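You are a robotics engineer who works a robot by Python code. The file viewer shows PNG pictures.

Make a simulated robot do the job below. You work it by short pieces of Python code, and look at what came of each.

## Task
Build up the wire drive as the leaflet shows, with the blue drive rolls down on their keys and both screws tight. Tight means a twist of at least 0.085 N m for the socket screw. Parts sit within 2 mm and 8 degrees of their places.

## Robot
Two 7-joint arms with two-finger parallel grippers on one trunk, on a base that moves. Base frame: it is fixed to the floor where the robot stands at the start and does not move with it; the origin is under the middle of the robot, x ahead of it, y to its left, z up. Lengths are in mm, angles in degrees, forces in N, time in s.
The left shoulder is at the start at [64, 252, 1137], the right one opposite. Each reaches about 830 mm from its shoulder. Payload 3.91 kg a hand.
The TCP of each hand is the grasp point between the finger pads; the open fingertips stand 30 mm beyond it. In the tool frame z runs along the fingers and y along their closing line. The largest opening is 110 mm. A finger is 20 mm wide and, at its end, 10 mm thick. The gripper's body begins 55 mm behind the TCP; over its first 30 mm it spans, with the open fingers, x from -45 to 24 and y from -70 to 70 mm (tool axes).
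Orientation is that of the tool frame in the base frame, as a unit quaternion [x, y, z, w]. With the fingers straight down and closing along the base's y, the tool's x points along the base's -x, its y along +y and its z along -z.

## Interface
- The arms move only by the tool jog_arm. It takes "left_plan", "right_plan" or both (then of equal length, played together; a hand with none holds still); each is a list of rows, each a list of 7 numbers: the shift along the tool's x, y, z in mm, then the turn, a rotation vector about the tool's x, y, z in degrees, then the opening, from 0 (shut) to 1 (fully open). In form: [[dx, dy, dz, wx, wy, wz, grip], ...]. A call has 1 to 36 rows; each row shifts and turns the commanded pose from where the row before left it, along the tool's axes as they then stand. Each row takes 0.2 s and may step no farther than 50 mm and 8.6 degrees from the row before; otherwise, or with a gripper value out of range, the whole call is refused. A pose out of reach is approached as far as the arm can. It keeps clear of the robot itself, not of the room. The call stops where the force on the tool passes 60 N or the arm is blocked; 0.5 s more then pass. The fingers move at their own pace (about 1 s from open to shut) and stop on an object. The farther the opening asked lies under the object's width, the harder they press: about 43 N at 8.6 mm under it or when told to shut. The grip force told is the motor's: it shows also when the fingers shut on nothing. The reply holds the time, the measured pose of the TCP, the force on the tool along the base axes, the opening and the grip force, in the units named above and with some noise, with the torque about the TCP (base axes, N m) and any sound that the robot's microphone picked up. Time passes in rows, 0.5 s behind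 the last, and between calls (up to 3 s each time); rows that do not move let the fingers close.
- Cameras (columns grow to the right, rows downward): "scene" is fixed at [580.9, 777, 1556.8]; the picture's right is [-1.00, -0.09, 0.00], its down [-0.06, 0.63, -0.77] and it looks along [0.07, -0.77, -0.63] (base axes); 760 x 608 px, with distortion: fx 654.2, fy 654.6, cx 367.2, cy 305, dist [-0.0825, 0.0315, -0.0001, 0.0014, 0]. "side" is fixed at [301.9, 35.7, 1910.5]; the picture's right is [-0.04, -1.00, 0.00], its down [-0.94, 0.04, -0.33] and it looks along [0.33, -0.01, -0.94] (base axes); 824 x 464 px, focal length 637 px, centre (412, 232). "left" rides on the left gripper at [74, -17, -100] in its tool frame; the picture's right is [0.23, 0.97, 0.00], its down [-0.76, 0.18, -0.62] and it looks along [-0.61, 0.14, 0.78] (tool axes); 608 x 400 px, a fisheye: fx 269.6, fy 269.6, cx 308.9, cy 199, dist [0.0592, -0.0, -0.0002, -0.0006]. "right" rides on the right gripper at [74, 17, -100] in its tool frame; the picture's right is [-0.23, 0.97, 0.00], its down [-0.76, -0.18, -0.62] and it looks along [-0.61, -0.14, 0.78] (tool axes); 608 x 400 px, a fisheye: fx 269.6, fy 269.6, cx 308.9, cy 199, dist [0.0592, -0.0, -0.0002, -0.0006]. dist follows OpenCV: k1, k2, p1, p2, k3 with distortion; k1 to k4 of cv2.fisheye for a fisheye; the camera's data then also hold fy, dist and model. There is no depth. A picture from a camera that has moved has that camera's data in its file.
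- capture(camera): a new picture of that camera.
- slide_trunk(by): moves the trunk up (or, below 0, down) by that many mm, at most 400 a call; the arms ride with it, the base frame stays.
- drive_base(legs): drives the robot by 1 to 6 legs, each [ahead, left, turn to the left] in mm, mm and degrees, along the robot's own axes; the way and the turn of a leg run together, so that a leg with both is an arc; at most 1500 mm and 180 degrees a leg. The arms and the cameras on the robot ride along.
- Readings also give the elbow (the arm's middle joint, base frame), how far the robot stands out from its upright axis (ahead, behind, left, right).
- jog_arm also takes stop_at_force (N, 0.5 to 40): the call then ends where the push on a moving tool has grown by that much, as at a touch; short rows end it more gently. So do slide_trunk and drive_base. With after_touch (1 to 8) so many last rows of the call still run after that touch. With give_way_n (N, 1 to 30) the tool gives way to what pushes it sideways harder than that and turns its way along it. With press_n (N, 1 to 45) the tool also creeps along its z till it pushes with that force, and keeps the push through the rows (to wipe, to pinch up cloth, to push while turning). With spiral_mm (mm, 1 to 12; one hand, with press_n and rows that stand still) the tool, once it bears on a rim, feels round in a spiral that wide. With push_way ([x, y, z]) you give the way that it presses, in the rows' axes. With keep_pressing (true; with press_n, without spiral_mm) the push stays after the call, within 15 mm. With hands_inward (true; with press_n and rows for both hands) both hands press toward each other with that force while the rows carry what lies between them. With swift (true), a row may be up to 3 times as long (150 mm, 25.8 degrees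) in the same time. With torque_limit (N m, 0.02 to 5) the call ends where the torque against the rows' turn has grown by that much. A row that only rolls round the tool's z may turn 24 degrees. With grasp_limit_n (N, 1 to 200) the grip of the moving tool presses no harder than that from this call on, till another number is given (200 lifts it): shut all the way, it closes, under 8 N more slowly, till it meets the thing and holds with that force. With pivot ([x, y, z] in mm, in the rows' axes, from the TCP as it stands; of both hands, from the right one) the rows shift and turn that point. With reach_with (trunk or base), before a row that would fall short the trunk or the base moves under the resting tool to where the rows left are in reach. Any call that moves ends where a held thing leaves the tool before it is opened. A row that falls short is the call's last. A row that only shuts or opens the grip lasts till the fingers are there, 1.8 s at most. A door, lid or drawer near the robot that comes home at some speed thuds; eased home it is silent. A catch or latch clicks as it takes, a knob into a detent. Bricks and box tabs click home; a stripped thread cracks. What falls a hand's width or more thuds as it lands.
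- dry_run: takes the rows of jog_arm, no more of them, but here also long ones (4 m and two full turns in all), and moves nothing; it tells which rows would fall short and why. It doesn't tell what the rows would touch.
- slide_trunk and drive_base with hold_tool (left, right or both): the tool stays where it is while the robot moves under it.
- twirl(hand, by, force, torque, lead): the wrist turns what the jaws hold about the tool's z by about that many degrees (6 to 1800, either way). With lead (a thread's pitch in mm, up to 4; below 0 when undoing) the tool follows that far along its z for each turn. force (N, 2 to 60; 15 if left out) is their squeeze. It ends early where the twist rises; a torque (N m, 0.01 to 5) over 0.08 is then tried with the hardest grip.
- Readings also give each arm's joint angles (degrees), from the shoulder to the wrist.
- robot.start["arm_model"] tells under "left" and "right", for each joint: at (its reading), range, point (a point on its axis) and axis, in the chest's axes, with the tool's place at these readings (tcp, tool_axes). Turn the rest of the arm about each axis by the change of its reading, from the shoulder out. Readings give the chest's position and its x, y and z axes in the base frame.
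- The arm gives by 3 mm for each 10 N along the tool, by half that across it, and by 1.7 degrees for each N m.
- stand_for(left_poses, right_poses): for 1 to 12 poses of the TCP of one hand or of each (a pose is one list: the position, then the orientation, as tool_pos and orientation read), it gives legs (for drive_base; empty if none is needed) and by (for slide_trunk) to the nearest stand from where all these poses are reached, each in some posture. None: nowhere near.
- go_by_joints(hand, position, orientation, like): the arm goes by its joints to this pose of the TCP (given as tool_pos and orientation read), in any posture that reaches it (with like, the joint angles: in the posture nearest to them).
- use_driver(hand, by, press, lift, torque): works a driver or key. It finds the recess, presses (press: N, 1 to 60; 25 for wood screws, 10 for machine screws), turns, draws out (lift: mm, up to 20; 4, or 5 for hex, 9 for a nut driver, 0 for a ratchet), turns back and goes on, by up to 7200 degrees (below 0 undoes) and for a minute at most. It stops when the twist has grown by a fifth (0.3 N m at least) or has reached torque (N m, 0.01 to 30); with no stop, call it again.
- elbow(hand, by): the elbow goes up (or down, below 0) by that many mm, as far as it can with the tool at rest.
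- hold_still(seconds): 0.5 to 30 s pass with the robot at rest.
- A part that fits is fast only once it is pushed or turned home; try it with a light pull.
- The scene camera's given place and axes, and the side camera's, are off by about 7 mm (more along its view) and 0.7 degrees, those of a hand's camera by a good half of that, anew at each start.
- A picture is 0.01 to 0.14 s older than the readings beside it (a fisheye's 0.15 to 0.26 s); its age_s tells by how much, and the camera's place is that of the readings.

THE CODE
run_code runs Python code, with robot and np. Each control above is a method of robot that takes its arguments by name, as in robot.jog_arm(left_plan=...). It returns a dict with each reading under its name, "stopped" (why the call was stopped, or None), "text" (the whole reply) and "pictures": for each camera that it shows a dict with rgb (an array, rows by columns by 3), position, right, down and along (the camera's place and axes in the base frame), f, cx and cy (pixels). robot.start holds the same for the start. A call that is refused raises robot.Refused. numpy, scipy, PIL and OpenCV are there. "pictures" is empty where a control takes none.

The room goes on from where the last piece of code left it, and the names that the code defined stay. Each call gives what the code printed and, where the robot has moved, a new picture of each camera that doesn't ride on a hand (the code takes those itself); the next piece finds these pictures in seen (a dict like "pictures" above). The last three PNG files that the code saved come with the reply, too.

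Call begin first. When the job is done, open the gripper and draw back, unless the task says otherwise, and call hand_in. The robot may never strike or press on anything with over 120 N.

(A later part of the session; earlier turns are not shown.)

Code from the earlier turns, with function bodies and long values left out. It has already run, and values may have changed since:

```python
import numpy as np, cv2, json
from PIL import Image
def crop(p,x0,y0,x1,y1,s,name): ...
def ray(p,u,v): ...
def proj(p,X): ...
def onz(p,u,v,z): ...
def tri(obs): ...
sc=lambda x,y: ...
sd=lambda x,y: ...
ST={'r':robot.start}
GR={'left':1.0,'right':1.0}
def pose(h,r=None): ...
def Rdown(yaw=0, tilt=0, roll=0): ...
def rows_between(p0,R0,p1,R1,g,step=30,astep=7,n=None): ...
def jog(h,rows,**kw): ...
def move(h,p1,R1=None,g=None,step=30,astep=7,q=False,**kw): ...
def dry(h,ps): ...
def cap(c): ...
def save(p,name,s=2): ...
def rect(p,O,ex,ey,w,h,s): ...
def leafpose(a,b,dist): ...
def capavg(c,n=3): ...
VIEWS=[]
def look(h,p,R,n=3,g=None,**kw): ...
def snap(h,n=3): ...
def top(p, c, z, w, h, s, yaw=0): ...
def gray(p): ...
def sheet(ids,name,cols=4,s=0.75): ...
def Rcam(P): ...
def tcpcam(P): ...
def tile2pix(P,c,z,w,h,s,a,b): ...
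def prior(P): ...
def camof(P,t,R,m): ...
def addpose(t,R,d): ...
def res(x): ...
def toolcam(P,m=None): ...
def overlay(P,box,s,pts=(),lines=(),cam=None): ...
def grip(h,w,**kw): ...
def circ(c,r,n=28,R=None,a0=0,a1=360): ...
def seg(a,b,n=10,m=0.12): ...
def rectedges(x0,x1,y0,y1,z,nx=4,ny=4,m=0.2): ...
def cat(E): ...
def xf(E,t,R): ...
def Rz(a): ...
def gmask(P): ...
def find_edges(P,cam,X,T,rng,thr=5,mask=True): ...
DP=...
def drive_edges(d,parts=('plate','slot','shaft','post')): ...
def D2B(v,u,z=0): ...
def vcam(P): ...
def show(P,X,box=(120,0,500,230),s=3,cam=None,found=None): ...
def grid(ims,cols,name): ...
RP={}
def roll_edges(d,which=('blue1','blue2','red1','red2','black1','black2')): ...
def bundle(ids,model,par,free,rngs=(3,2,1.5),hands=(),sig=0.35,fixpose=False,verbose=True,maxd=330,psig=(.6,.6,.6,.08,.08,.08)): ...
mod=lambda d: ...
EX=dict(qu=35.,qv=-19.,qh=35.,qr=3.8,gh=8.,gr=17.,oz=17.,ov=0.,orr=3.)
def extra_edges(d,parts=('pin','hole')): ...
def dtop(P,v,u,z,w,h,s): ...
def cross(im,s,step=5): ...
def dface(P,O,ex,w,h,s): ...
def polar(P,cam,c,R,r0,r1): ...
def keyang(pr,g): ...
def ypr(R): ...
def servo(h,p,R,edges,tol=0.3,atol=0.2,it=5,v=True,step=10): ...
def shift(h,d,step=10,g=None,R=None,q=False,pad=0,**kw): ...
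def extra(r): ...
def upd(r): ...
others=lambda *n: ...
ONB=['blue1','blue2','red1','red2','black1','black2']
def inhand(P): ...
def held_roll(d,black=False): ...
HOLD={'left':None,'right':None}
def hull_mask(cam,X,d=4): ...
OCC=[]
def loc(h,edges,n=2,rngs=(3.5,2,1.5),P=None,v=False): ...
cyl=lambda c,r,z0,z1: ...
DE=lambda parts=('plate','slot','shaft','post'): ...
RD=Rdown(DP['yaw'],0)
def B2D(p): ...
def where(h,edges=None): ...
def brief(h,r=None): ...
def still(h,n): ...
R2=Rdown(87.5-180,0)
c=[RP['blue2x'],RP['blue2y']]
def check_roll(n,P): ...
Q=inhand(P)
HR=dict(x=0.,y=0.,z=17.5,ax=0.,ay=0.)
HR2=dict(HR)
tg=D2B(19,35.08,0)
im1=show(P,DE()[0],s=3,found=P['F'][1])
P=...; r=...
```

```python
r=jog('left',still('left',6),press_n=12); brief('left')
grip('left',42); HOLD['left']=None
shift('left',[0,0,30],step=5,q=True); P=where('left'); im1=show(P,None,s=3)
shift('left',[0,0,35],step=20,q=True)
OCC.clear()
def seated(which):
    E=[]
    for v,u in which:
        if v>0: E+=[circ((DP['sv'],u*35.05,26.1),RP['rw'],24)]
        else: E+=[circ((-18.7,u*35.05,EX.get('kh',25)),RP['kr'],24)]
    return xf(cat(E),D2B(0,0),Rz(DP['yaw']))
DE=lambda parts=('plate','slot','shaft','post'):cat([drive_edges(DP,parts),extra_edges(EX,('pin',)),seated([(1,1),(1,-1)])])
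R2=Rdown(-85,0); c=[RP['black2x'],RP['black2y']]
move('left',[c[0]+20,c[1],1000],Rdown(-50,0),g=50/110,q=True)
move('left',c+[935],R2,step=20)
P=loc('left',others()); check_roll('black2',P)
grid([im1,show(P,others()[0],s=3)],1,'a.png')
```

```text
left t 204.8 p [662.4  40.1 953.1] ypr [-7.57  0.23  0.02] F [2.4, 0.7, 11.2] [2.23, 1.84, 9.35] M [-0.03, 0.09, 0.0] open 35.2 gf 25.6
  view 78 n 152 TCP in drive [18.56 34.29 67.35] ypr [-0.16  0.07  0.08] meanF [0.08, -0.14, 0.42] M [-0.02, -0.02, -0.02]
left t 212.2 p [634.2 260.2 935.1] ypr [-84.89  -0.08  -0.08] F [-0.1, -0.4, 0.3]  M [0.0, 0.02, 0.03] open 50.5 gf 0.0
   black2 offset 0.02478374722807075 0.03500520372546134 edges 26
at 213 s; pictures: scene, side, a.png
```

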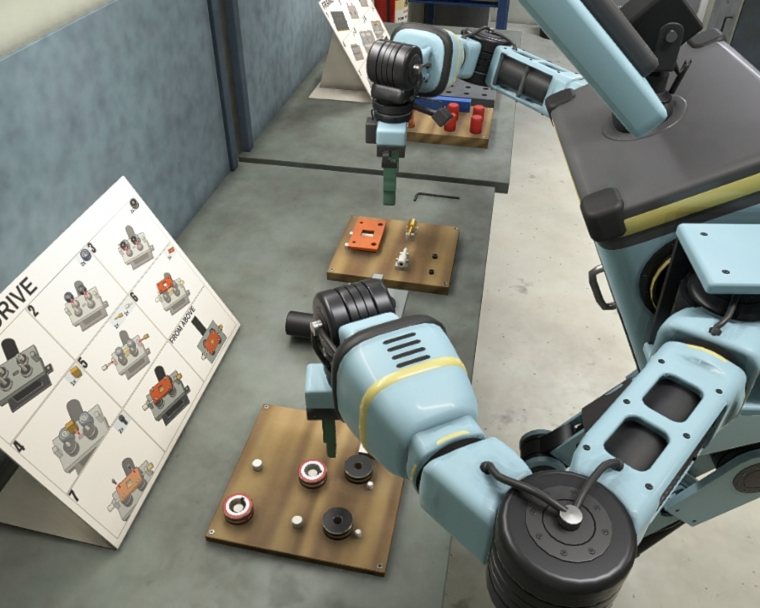

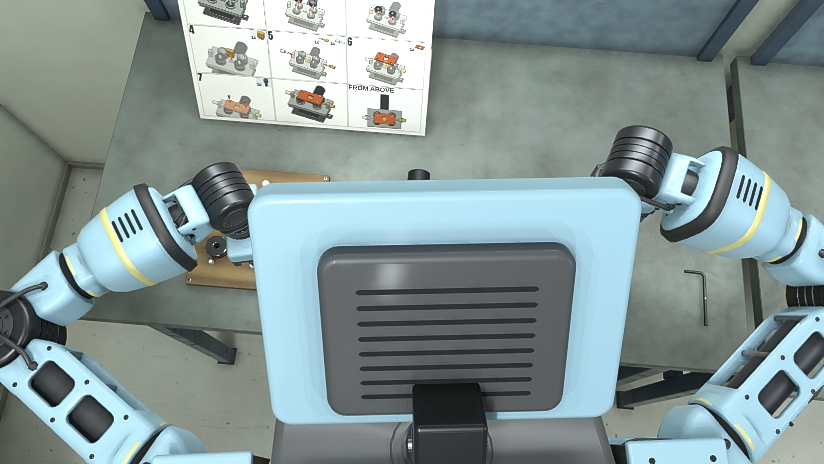

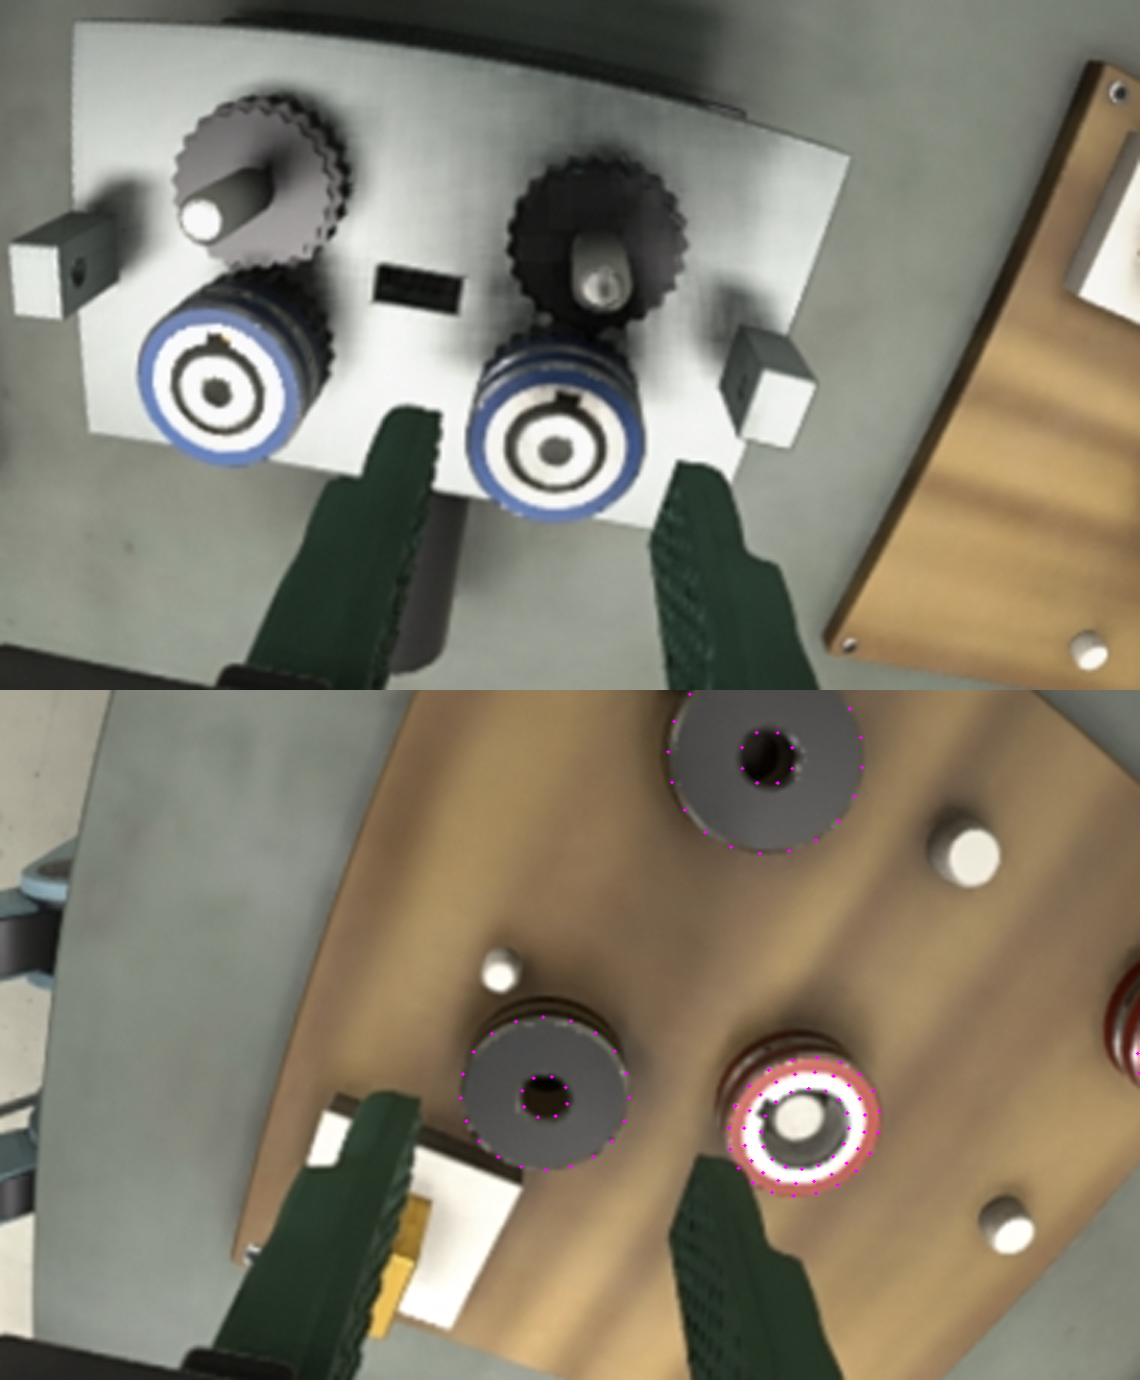

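```python
def footprint(c,yaw,w,z,th=10):
    return [np.array([c[0],c[1],z])+Rz(yaw).apply([(10,s*w/2,0),(10,s*(w/2+th),0),(-10,s*(w/2+th),0),(-10,s*w/2,0),(10,s*w/2,0)]) for s in(1,-1)]
def topdraw(P,c,z,w,s,lines=(),yaw=0):
    im=top(vcam(P),c,z,w,w,s,yaw)
    for Ls in lines:
        q=Rz(-yaw).apply(np.array(Ls)-[c[0],c[1],0]); uv=np.stack([(w/2-q[:,1])*s,(w/2-q[:,0])*s],1)
        cv2.polylines(im,[np.round(uv*16).astype(np.int32)],False,(255,0,255),1,cv2.LINE_AA,4)
    return im
grid([topdraw(VIEWS[i],c,873,130,4,footprint(c,-85,46,873)) for i in(P['id'],8,63)],3,'a.png')
```

```text
at 213 s; pictures: a.png
```

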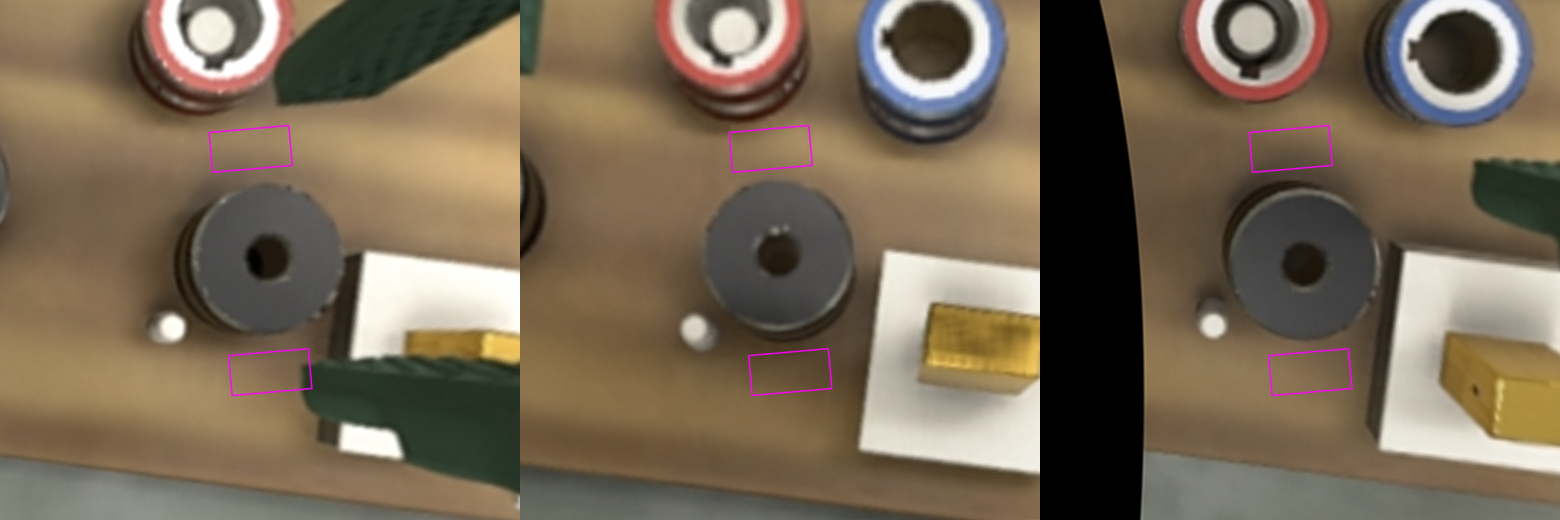

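```python
def pick_black(n,R2):
    c=[RP[n+'x'],RP[n+'y']]
    grip('left',46)
    P=servo('left',c+[915],R2,others(),tol=0.7,atol=0.4,it=3,v=False)
    assert check_roll(n,P)
    r=shift('left',np.array(c+[895.5])-P['est'][0],step=5,stop_at_force=5); assert not r['stopped']
    P=servo('left',c+[895],R2,others(),tol=0.6,atol=0.4,it=2)
    assert check_roll(n,P)
    z=P['est'][0][2]-RP['kz']
    grip('left',0,grasp_limit_n=30); brief('left')
    shift('left',[0,0,15],step=5,q=True); shift('left',[0,0,95],step=20); ONB.remove(n)
    P=snap('left'); Q=inhand(P); HR=dict(x=0.,y=0.,z=z,ax=0.,ay=0.)
    bundle([Q['id']],lambda d:held_roll(d,True),HR,['x','y'],fixpose=True)
    HR2=dict(HR); bundle([Q['id']],lambda d:held_roll(d,True),HR2,list(HR2),fixpose=True)
    return HR,Q
HR,Q=pick_black('black2',R2); print(HR)
im1=show(Q,held_roll(HR,True)[0],s=3)
HOLD['left']=[cyl((0,0),18.5,18,34)]
tg=D2B(-18.75,-35.05,35.6+33+4)-RD.apply([HR['x'],HR['y'],0])
move('left',[640,200,1015],RD,step=25,q=True)
move('left',[tg[0],tg[1],1015],RD,step=25,q=True)
move('left',[tg[0],tg[1],992],RD,step=10)
P=servo('left',tg,RD,DE(),tol=0.3,atol=0.35)
grid([im1,show(P,DE()[0],s=3,found=P['F'][1])],1,'a.png')
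```

```text
black2 offset -0.19511185223939265 0.051623789309076074 edges 27
left t 217.0 p [629.8 261.6 896.3] ypr [-85.38  -0.     0.  ] F [-0.1, 0.1, -0.1]  M [-0.02, 0.01, -0.01] open 46.1 gf 0.1
 view 82 n 144 err [ 0.56  0.56 -0.47] [-0.01  0.01 -0.2 ] est-prior [ 0.57 -0.75 -0.31]
   black2 offset -0.42037502306357055 0.037979732165297264 edges 24
left t 218.5 p [629.9 261.7 896. ] ypr [-85.38  -0.     0.  ] F [0.2, -0.3, 0.4] [-0.07, 0.0, -0.02] M [0.05, -0.03, -0.01] open 35.8 gf 28.5
left t 220.9 p [ 630.   259.3 1007.7] ypr [-85.38  -0.     0.  ] F [0.0, -0.2, 0.0]  M [0.0, 0.04, 0.01] open 35.7 gf 28.4
n 43 median |r| px 0.124 x=0.58(0.08) y=-0.20(0.12)
n 41 median |r| px 0.108 x=1.20(1.02) y=-0.29(0.22) z=17.55(1.72) ax=0.03(1.01) ay=0.73(1.67)
{'x': 0.5811778092257013, 'y': -0.2033978184772778, 'z': np.float64(18.60709151540675), 'ax': 0.0, 'ay': 0.0}
left t 227.5 p [618.1 -22.7 990.6] ypr [-7.45  0.01 -0.11] F [0.2, -0.6, -1.1]  M [-0.02, 0.01, 0.03] open 35.7 gf 29.3
 view 85 n 119 err [-0.34 -1.86 -8.77] [-0.02  0.01 -0.03] est-prior [-0.55  0.03  0.07]
 view 86 n 130 err [-0.5   0.96 -0.02] [-0.03  0.03 -0.03] est-prior [-0.14  0.01 -0.61]
 view 87 n 126 err [-0.52 -0.18 -0.59] [0.   0.02 0.  ] est-prior [-0.36  0.58 -0.24]
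 view 88 n 128 err [ 0.79 -0.89  0.27] [0.04 0.05 0.49] est-prior [ 0.38 -0.06  0.01]
 view 89 n 126 err [ 0.58  0.04 -0.37] [ 0.03  0.05 -0.06] est-prior [-0.34  0.5   0.43]
 view 90 n 126 err [-0.54 -0.24  0.26] [ 0.02  0.03 -0.06] est-prior [-0.61  0.26 -0.4 ]
at 234 s; pictures: scene, side, a.png
```

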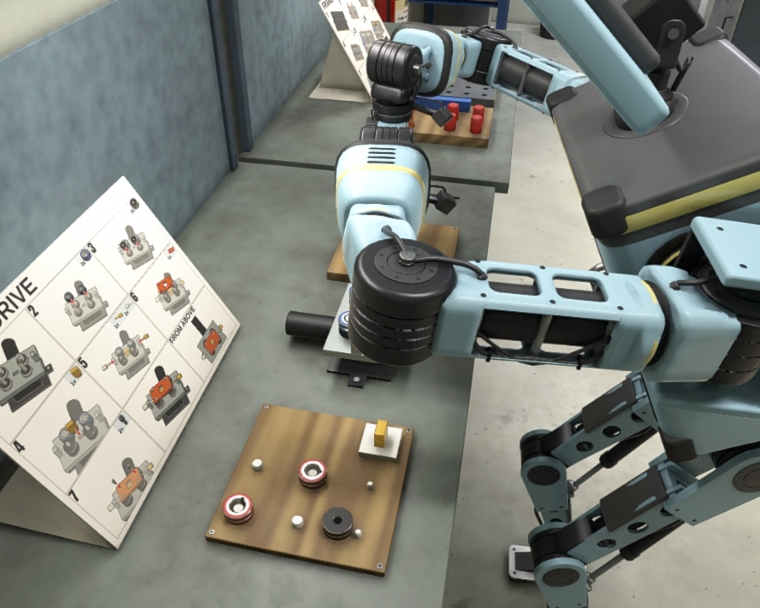

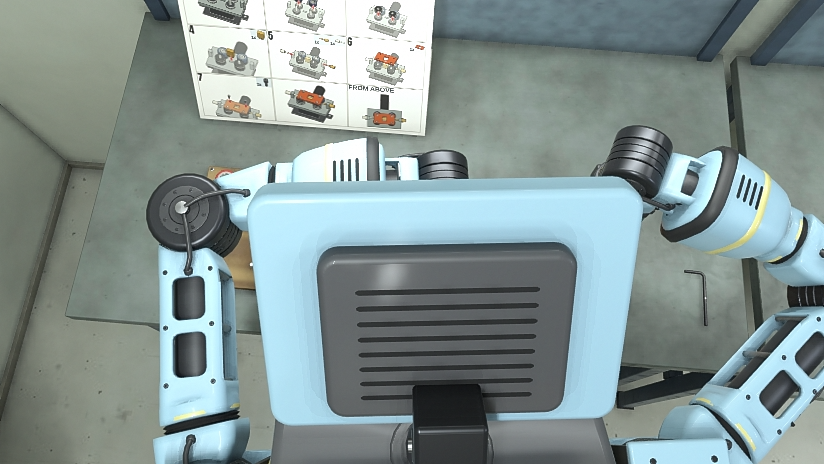

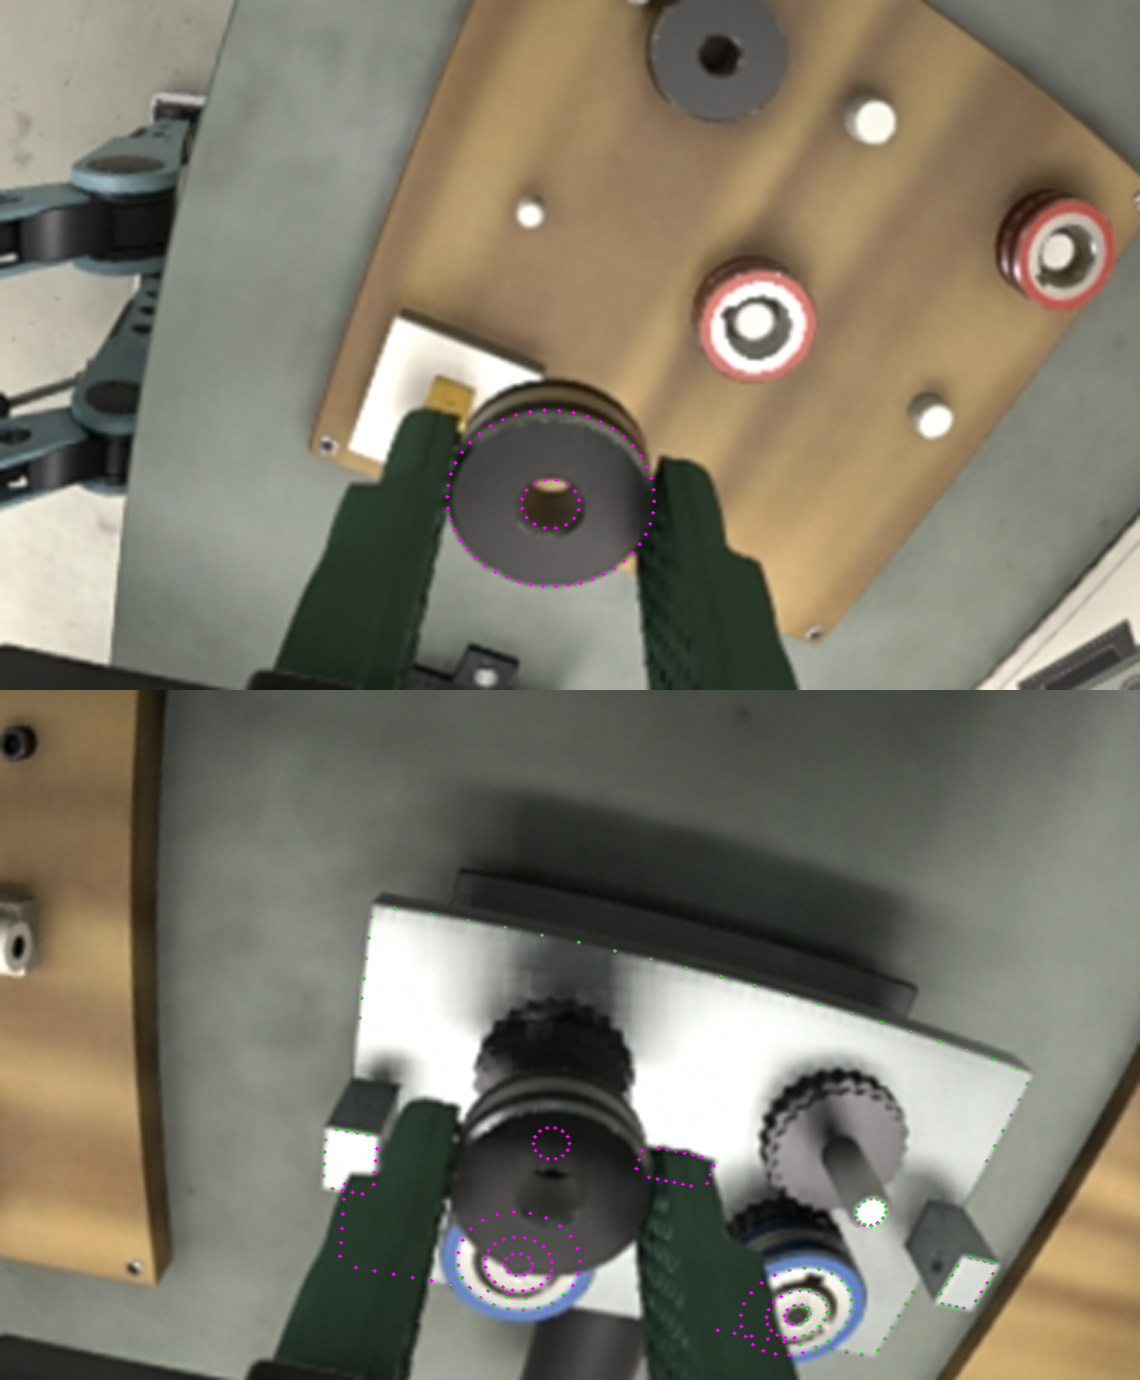

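```python
r=shift('left',[0,0,-10],step=1.5,stop_at_force=6); P=where('left')
if not r['stopped']:
    r=shift('left',[0,0,-23],step=1.5,stop_at_force=6); P=where('left')
Image.fromarray(show(P,None,s=4)).save('a.png')
```

```text
left t 235.6 p [617.2 -25.  971.8] ypr [-7.57 -0.    0.  ] F [-0.3, 0.2, -1.2]  M [-0.01, 0.04, 0.02] open 35.7 gf 28.8
  view 91 n 144 TCP in drive [-18.18 -34.54  62.05] ypr [-0.06  0.02  0.03] meanF [0.18, -0.08, -1.3] M [0.03, 0.03, -0.03]
   >> 240.0 ["stopped in row 16 (left hand): the force on the tool changed by as much as was asked; the commanded pose now lies on the row's line, as far along as the tool got"]
left t 240.0 p [617.  -25.2 953.9] ypr [-7.57  0.11  0.12] F [0.0, -1.1, -0.6]  M [0.03, 0.0, 0.04] open 35.7 gf 29.4
  view 92 n 156 TCP in drive [-18.   -34.78  43.67] ypr [-0.07  0.03  0.02] meanF [0.23, -0.51, 0.34] M [0.05, -0.01, 0.0]
at 241 s; pictures: scene, side, a.png
```

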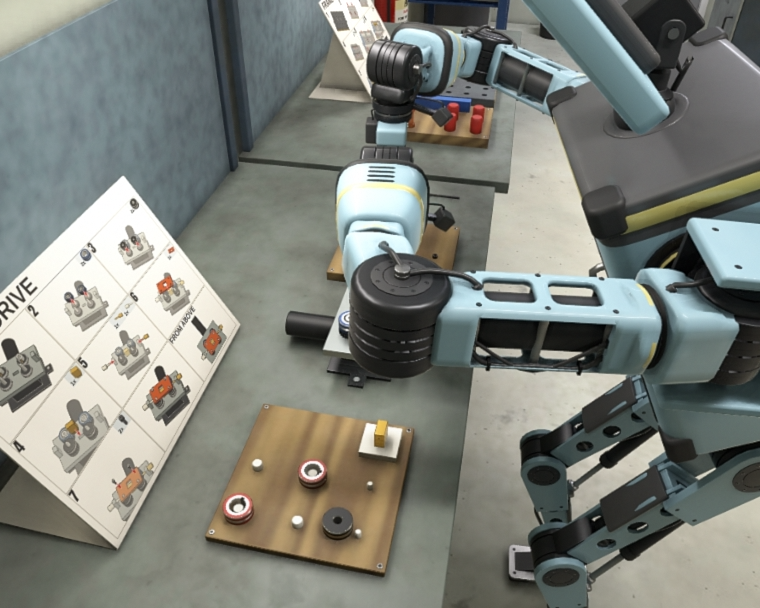

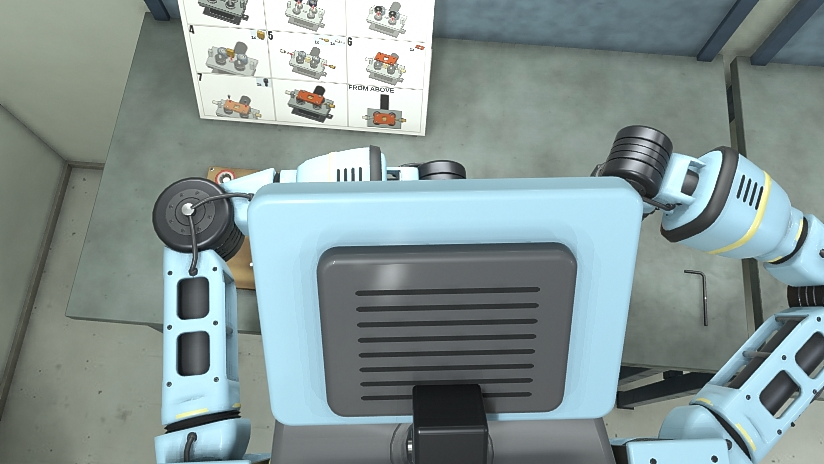

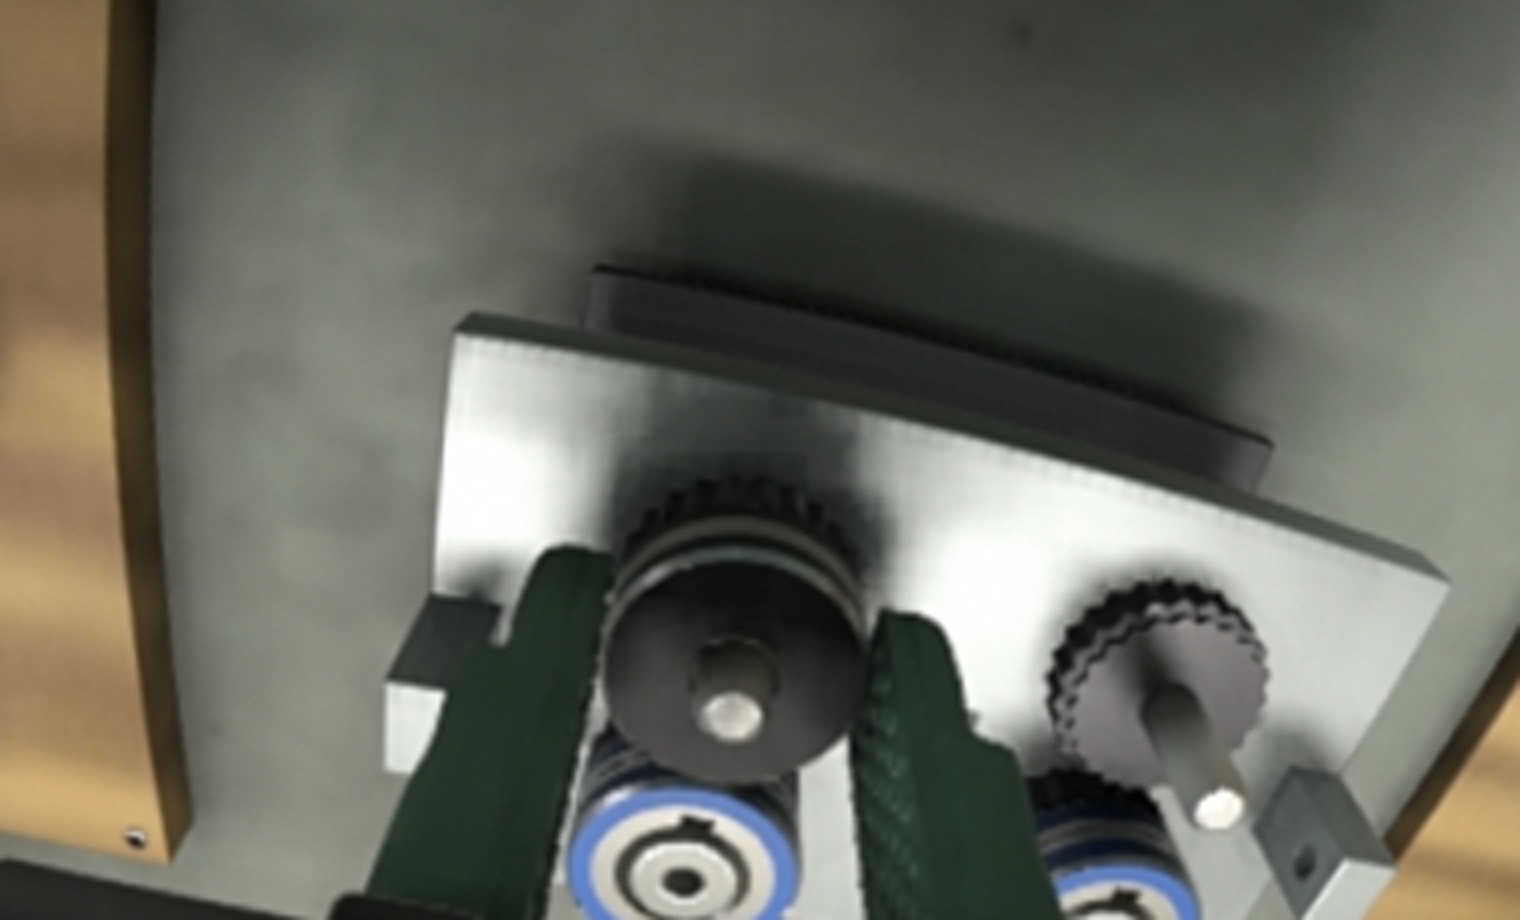

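```python
r=jog('left',still('left',6),press_n=10); brief('left')
grip('left',42); HOLD['left']=None
shift('left',[0,0,30],step=5,q=True); P=where('left'); im1=show(P,None,s=3)
shift('left',[0,0,40],step=20,q=True)
R2=Rdown(-7,0); c=[RP['black1x'],RP['black1y']]
move('left',[c[0],c[1],1000],R2,g=50/110,q=True)
move('left',c+[935],R2,step=20)
P=loc('left',others()); check_roll('black1',P)
grid([im1,show(P,others()[0],s=3)],1,'a.png')
grid([topdraw(P,c,873,130,4,footprint(c,-7,46,873))],1,'b.png')
```

```text
left t 242.0 p [617.  -25.2 953.9] ypr [-7.68  0.11  0.12] F [-0.6, 0.6, 8.5] [-0.13, 0.51, 7.46] M [0.09, 0.03, -0.07] open 35.7 gf 28.7
  view 93 n 176 TCP in drive [-17.5  -33.69  69.37] ypr [-0.08  0.04  0.06] meanF [0.08, 0.25, -0.12] M [-0.01, 0.01, 0.03]
left t 250.3 p [650.1 342.9 935.3] ypr [-6.65 -0.13  0.22] F [-0.5, 0.4, -0.2]  M [-0.01, 0.02, 0.0] open 49.6 gf 0.1
   black1 offset 0.009363008896571046 0.033553692136308655 edges 26
at 251 s; pictures: scene, side, a.png, b.png
```

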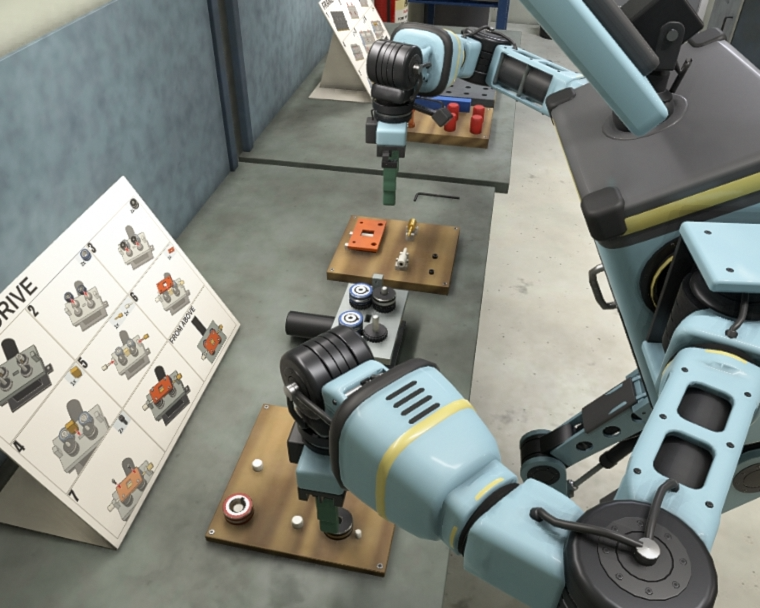

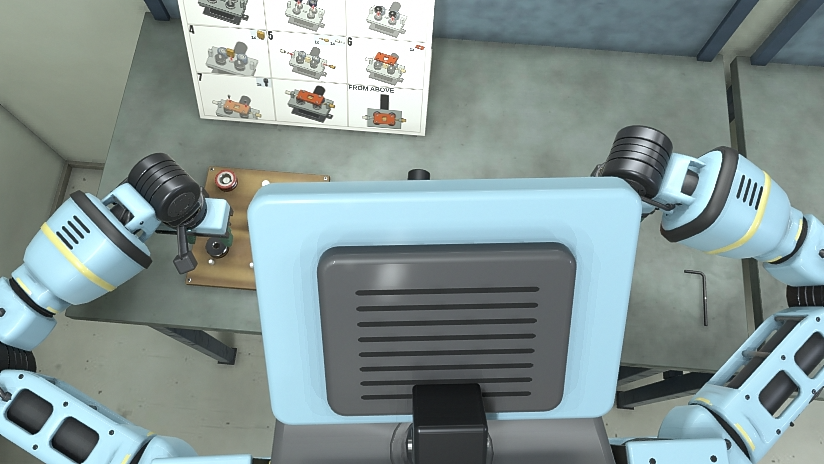

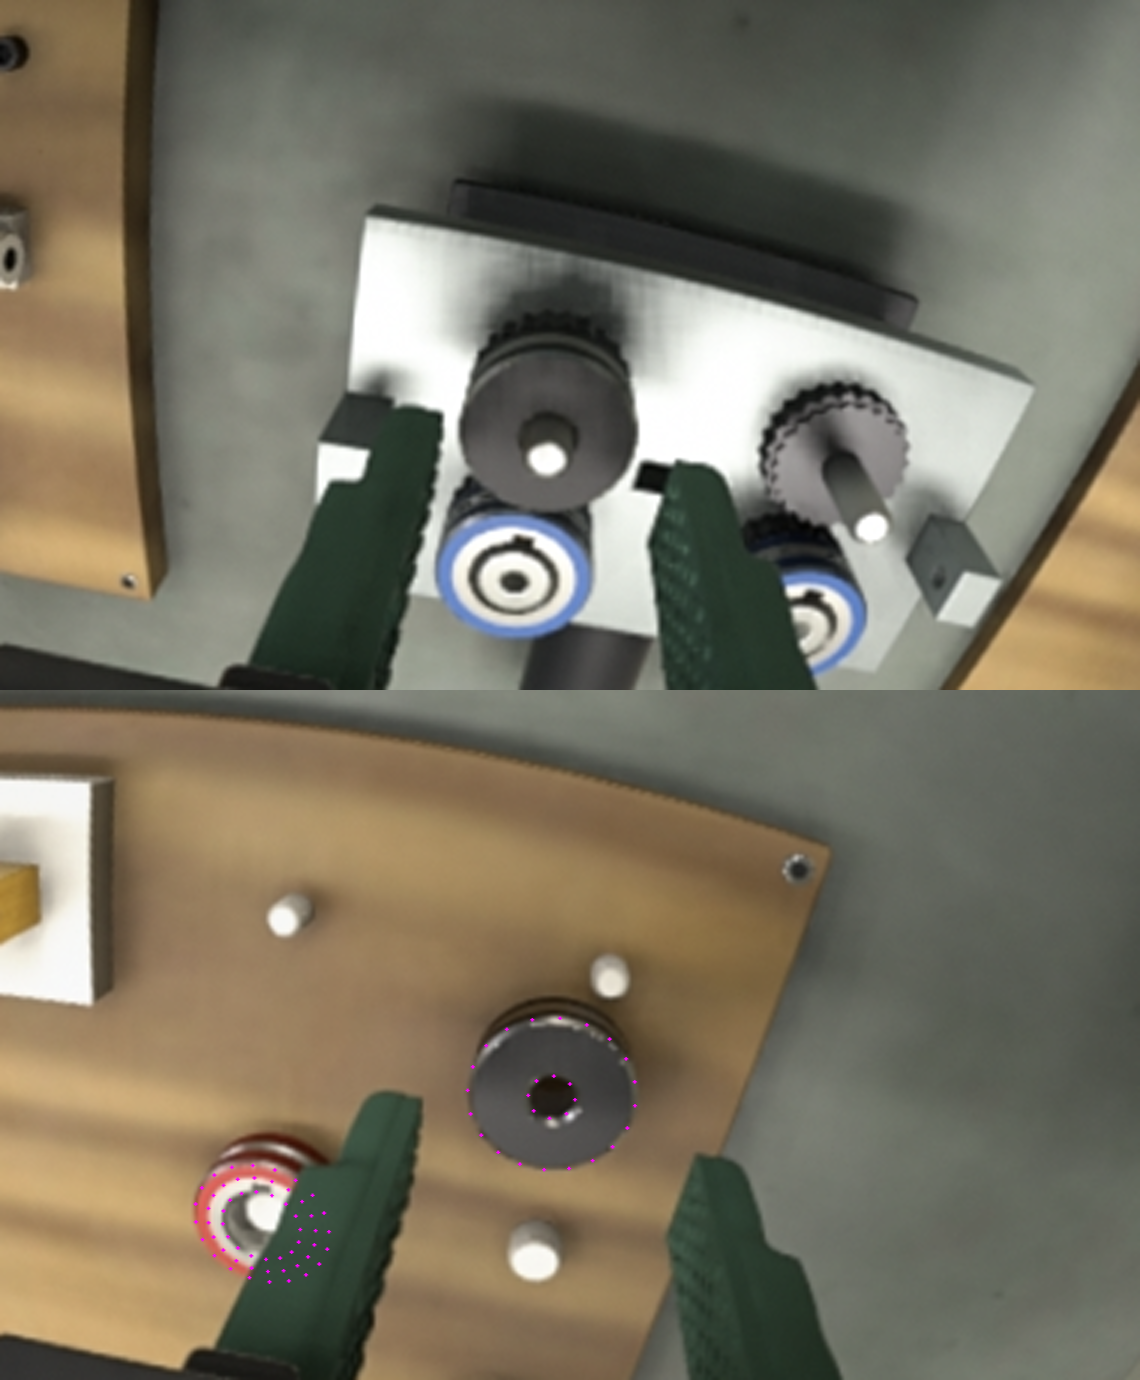

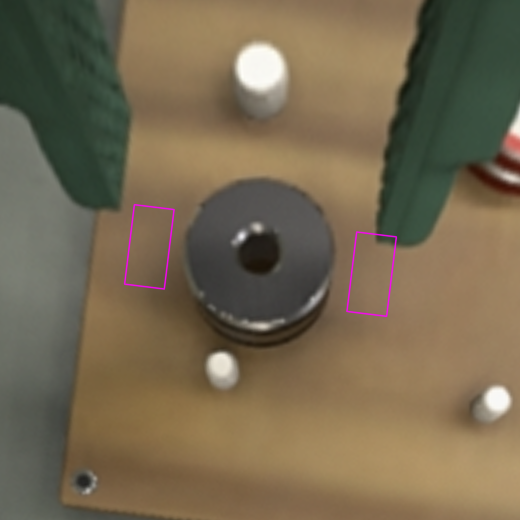

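```python
HR,Q=pick_black('black1',R2); print(HR)
im1=show(Q,held_roll(HR,True)[0],s=3)
HOLD['left']=[cyl((0,0),18.5,18,34)]
tg=D2B(-18.7,35.05,35.6+33+4)-RD.apply([HR['x'],HR['y'],0])
move('left',[tg[0],tg[1],1015],RD,step=25,q=True)
move('left',[tg[0],tg[1],992],RD,step=10)
P=servo('left',tg,RD,DE(),tol=0.45,atol=0.35)
r=shift('left',[0,0,-10],step=1.5,stop_at_force=6); P=where('left')
if not r['stopped']:
    r=shift('left',[0,0,-23],step=1.5,stop_at_force=6); P=where('left')
grid([im1,show(P,None,s=3)],1,'a.png')
```

```text
black1 offset 0.05823823266018735 0.06355409886919006 edges 28
left t 255.1 p [649.6 342.1 896.2] ypr [-7.11 -0.11 -0.01] F [0.3, 0.0, -0.7]  M [-0.01, 0.0, 0.02] open 45.4 gf 0.1
 view 97 n 45 err [-0.33  0.14 -0.86] [-0.09 -0.06 -0.11] est-prior [ 0.63  0.84 -0.32]
 view 98 n 43 err [-0.54  0.13  0.54] [-0.06 -0.01 -0.13] est-prior [-0.31  0.77 -0.33]
   black1 offset 0.012792539398901681 -0.04143180746092412 edges 24
left t 258.0 p [649.2 341.5 895.1] ypr [-7.11 -0.    0.  ] F [0.0, -0.1, -0.1] [0.19, 0.09, 0.25] M [-0.02, -0.01, 0.02] open 35.1 gf 25.8
left t 260.3 p [ 650.4  343.2 1003.9] ypr [-7.11 -0.    0.  ] F [-0.9, 0.2, -0.7]  M [0.03, -0.01, 0.02] open 35.1 gf 25.8
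n 32 median |r| px 0.266 x=0.34(0.13) y=-0.51(0.19)
n 41 median |r| px 0.258 x=-3.30(0.93) y=-0.24(0.25) z=23.45(1.59) ax=-3.53(1.44) ay=-5.91(2.17)
{'x': 0.3402354455170775, 'y': -0.5129072155497916, 'z': np.float64(17.59033371429723), 'ax': 0.0, 'ay': 0.0}
left t 264.6 p [625.4  44.5 991.8] ypr [-7.68 -0.14  0.34] F [0.3, -0.1, -1.7]  M [0.03, 0.0, -0.02] open 35.1 gf 26.1
 view 101 n 142 err [-0.31 -0.27 -8.92] [ 0.34 -0.12 -0.16] est-prior [ 0.62  0.51 -0.15]
 view 102 n 158 err [ 0.55 -0.28 -0.39] [-0.07 -0.02 -0.08] est-prior [ 0.72  0.27 -0.69]
 view 103 n 156 err [-0.6  -0.37 -1.06] [-0.09 -0.05 -0.13] est-prior [-0.18  0.36 -0.97]
 view 104 n 161 err [ 0.36 -0.25  0.49] [-0.11 -0.03 -0.13] est-prior [-0.5   0.94 -0.47]
 view 105 n 159 err [0.34 0.9  0.26] [0.14 0.17 0.18] est-prior [-0.3   1.17 -0.2 ]
 view 106 n 158 err [ 0.35 -0.24 -0.38] [0.15 0.18 0.18] est-prior [-0.18  0.2   0.17]
left t 272.6 p [626.3  44.4 974.2] ypr [-7.22  0.22  0.13] F [-0.9, -0.3, -2.0]  M [0.01, -0.01, 0.01] open 35.1 gf 26.1
  view 107 n 179 TCP in drive [-18.4   35.57  63.29] ypr [0.17 0.17 0.13] meanF [0.47, -0.06, -1.0] M [-0.01, 0.02, 0.01]
   >> 277.3 ["stopped in row 16 (left hand): the force on the tool changed by as much as was asked; the commanded pose now lies on the row's line, as far along as the tool got"]
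left t 277.3 p [626.2  44.4 953.4] ypr [-7.22  0.22  0.13] F [0.1, -0.5, 0.0]  M [0.0, 0.02, 0.0] open 35.1 gf 25.7
  view 108 n 177 TCP in drive [-18.52  35.61  42.9 ] ypr [0.18 0.17 0.09] meanF [0.11, -0.19, 0.06] M [-0.02, 0.01, 0.03]
at 278 s; pictures: scene, side, a.png
```

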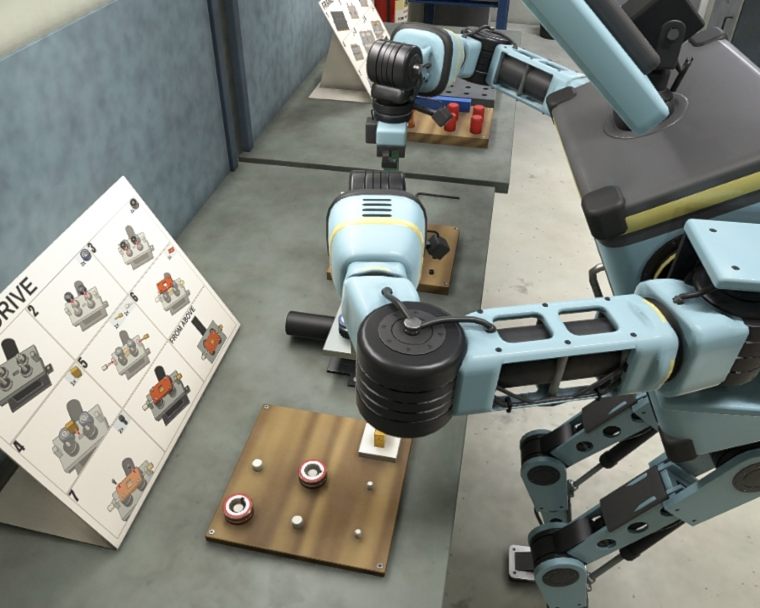

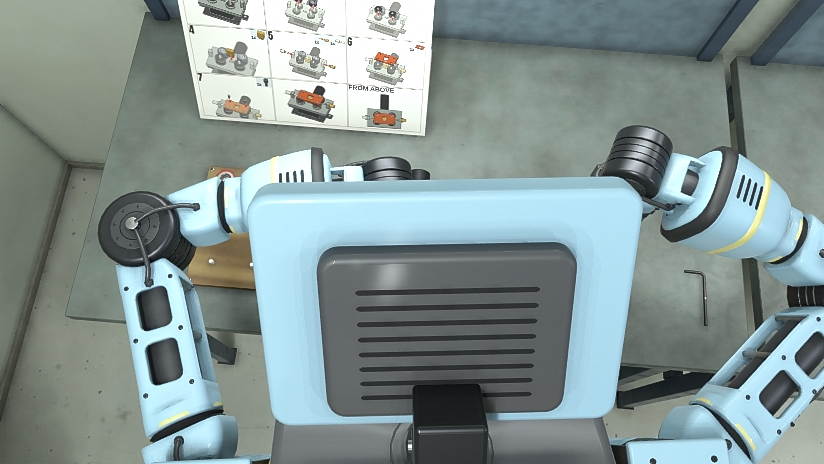

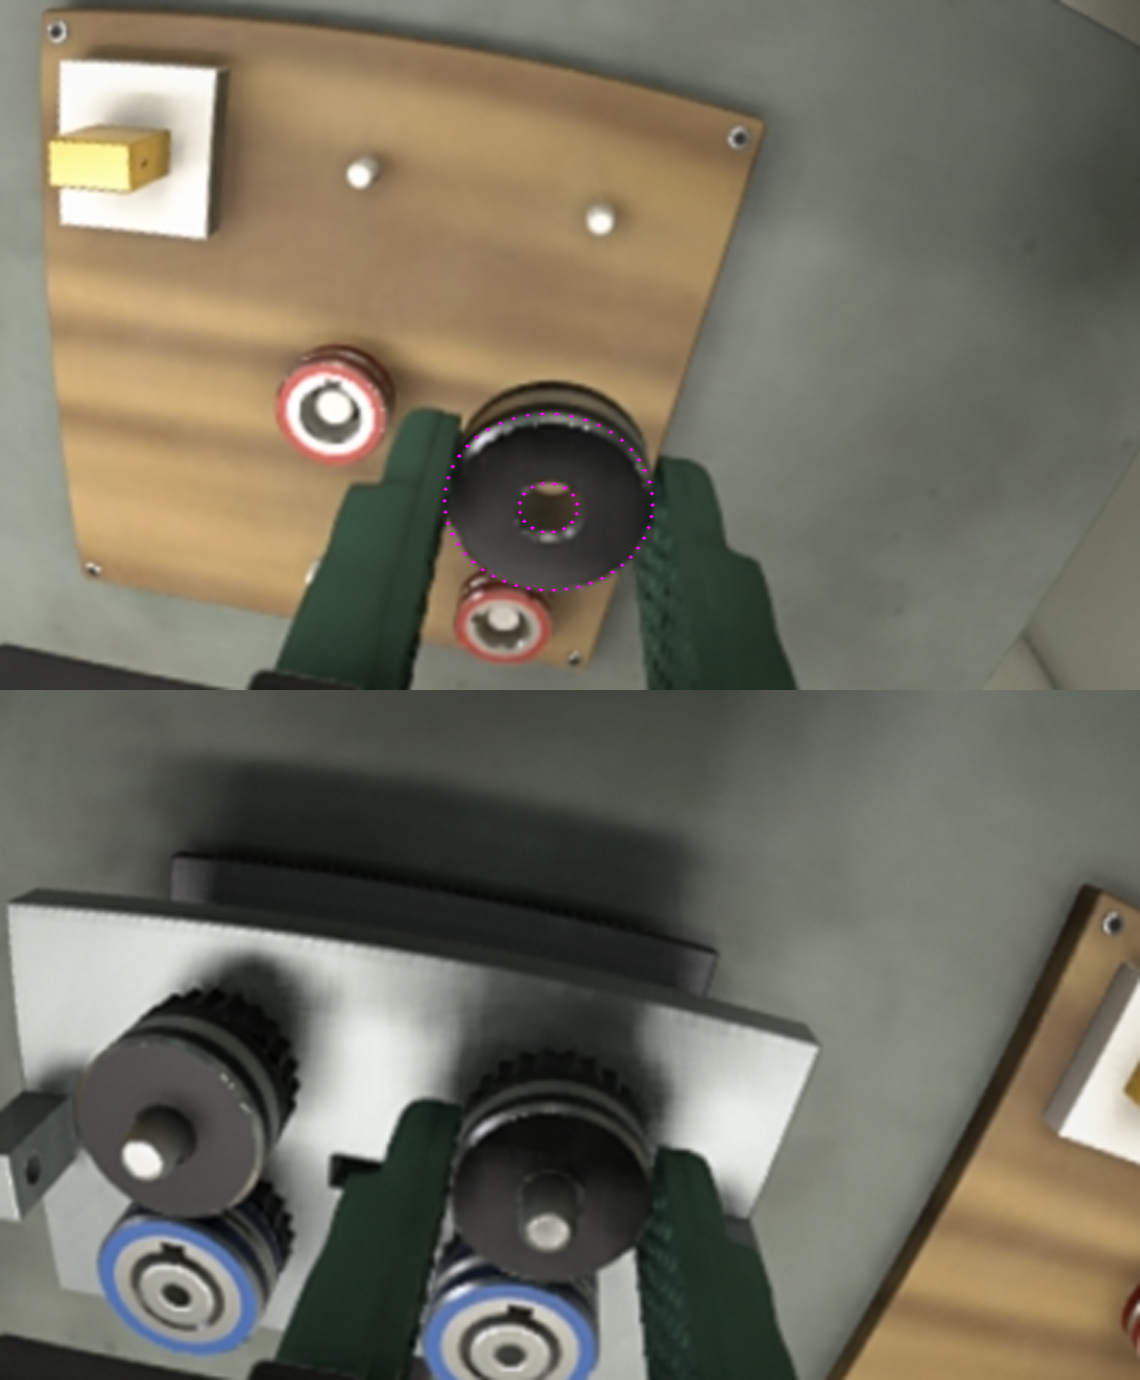

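```python
r=jog('left',still('left',6),press_n=10); brief('left')
grip('left',42); HOLD['left']=None
shift('left',[0,0,30],step=5,q=True); P=where('left')
shift('left',[0,0,40],step=20,q=True)
gid=[]
move('left',[640,215,1010],RD,g=70/110,q=True)
for p,yaw,tilt in [([650,215,960],-7,0),([610,215,950],-7,15),([610,230,945],-50,0),([607,215,945],-97,0),([610,230,945],-97,25)]:
    move('left',p,Rdown(yaw,tilt),q=True); P=loc('left',others()); gid.append(P['id']); print(P['id'],P['nf'],P['est'][0]-p)
grid([top(vcam(VIEWS[i]),(607,213),897,90,90,5) for i in gid+[8,63,4]],4,'a.png')
crop(P,150,0,450,230,4,'b.png')
```

```text
left t 279.2 p [626.2  44.4 953.3] ypr [-7.34  0.12 -0.11] F [-0.3, 1.8, 9.1] [0.02, 0.37, 7.18] M [-0.08, 0.11, -0.01] open 35.1 gf 25.5
  view 109 n 210 TCP in drive [-18.41  36.11  68.25] ypr [ 0.1   0.1  -0.12] meanF [0.03, -0.25, -0.16] M [-0.01, 0.0, 0.04]
110 24 [0.32 0.27 1.37]
111 15 [-0.82  1.14  1.19]
112 93 [ 2.01  0.64 -1.05]
113 72 [-0.7   0.57  0.94]
114 53 [ 1.    0.7  -0.69]
at 294 s; pictures: scene, side, a.png, b.png
```

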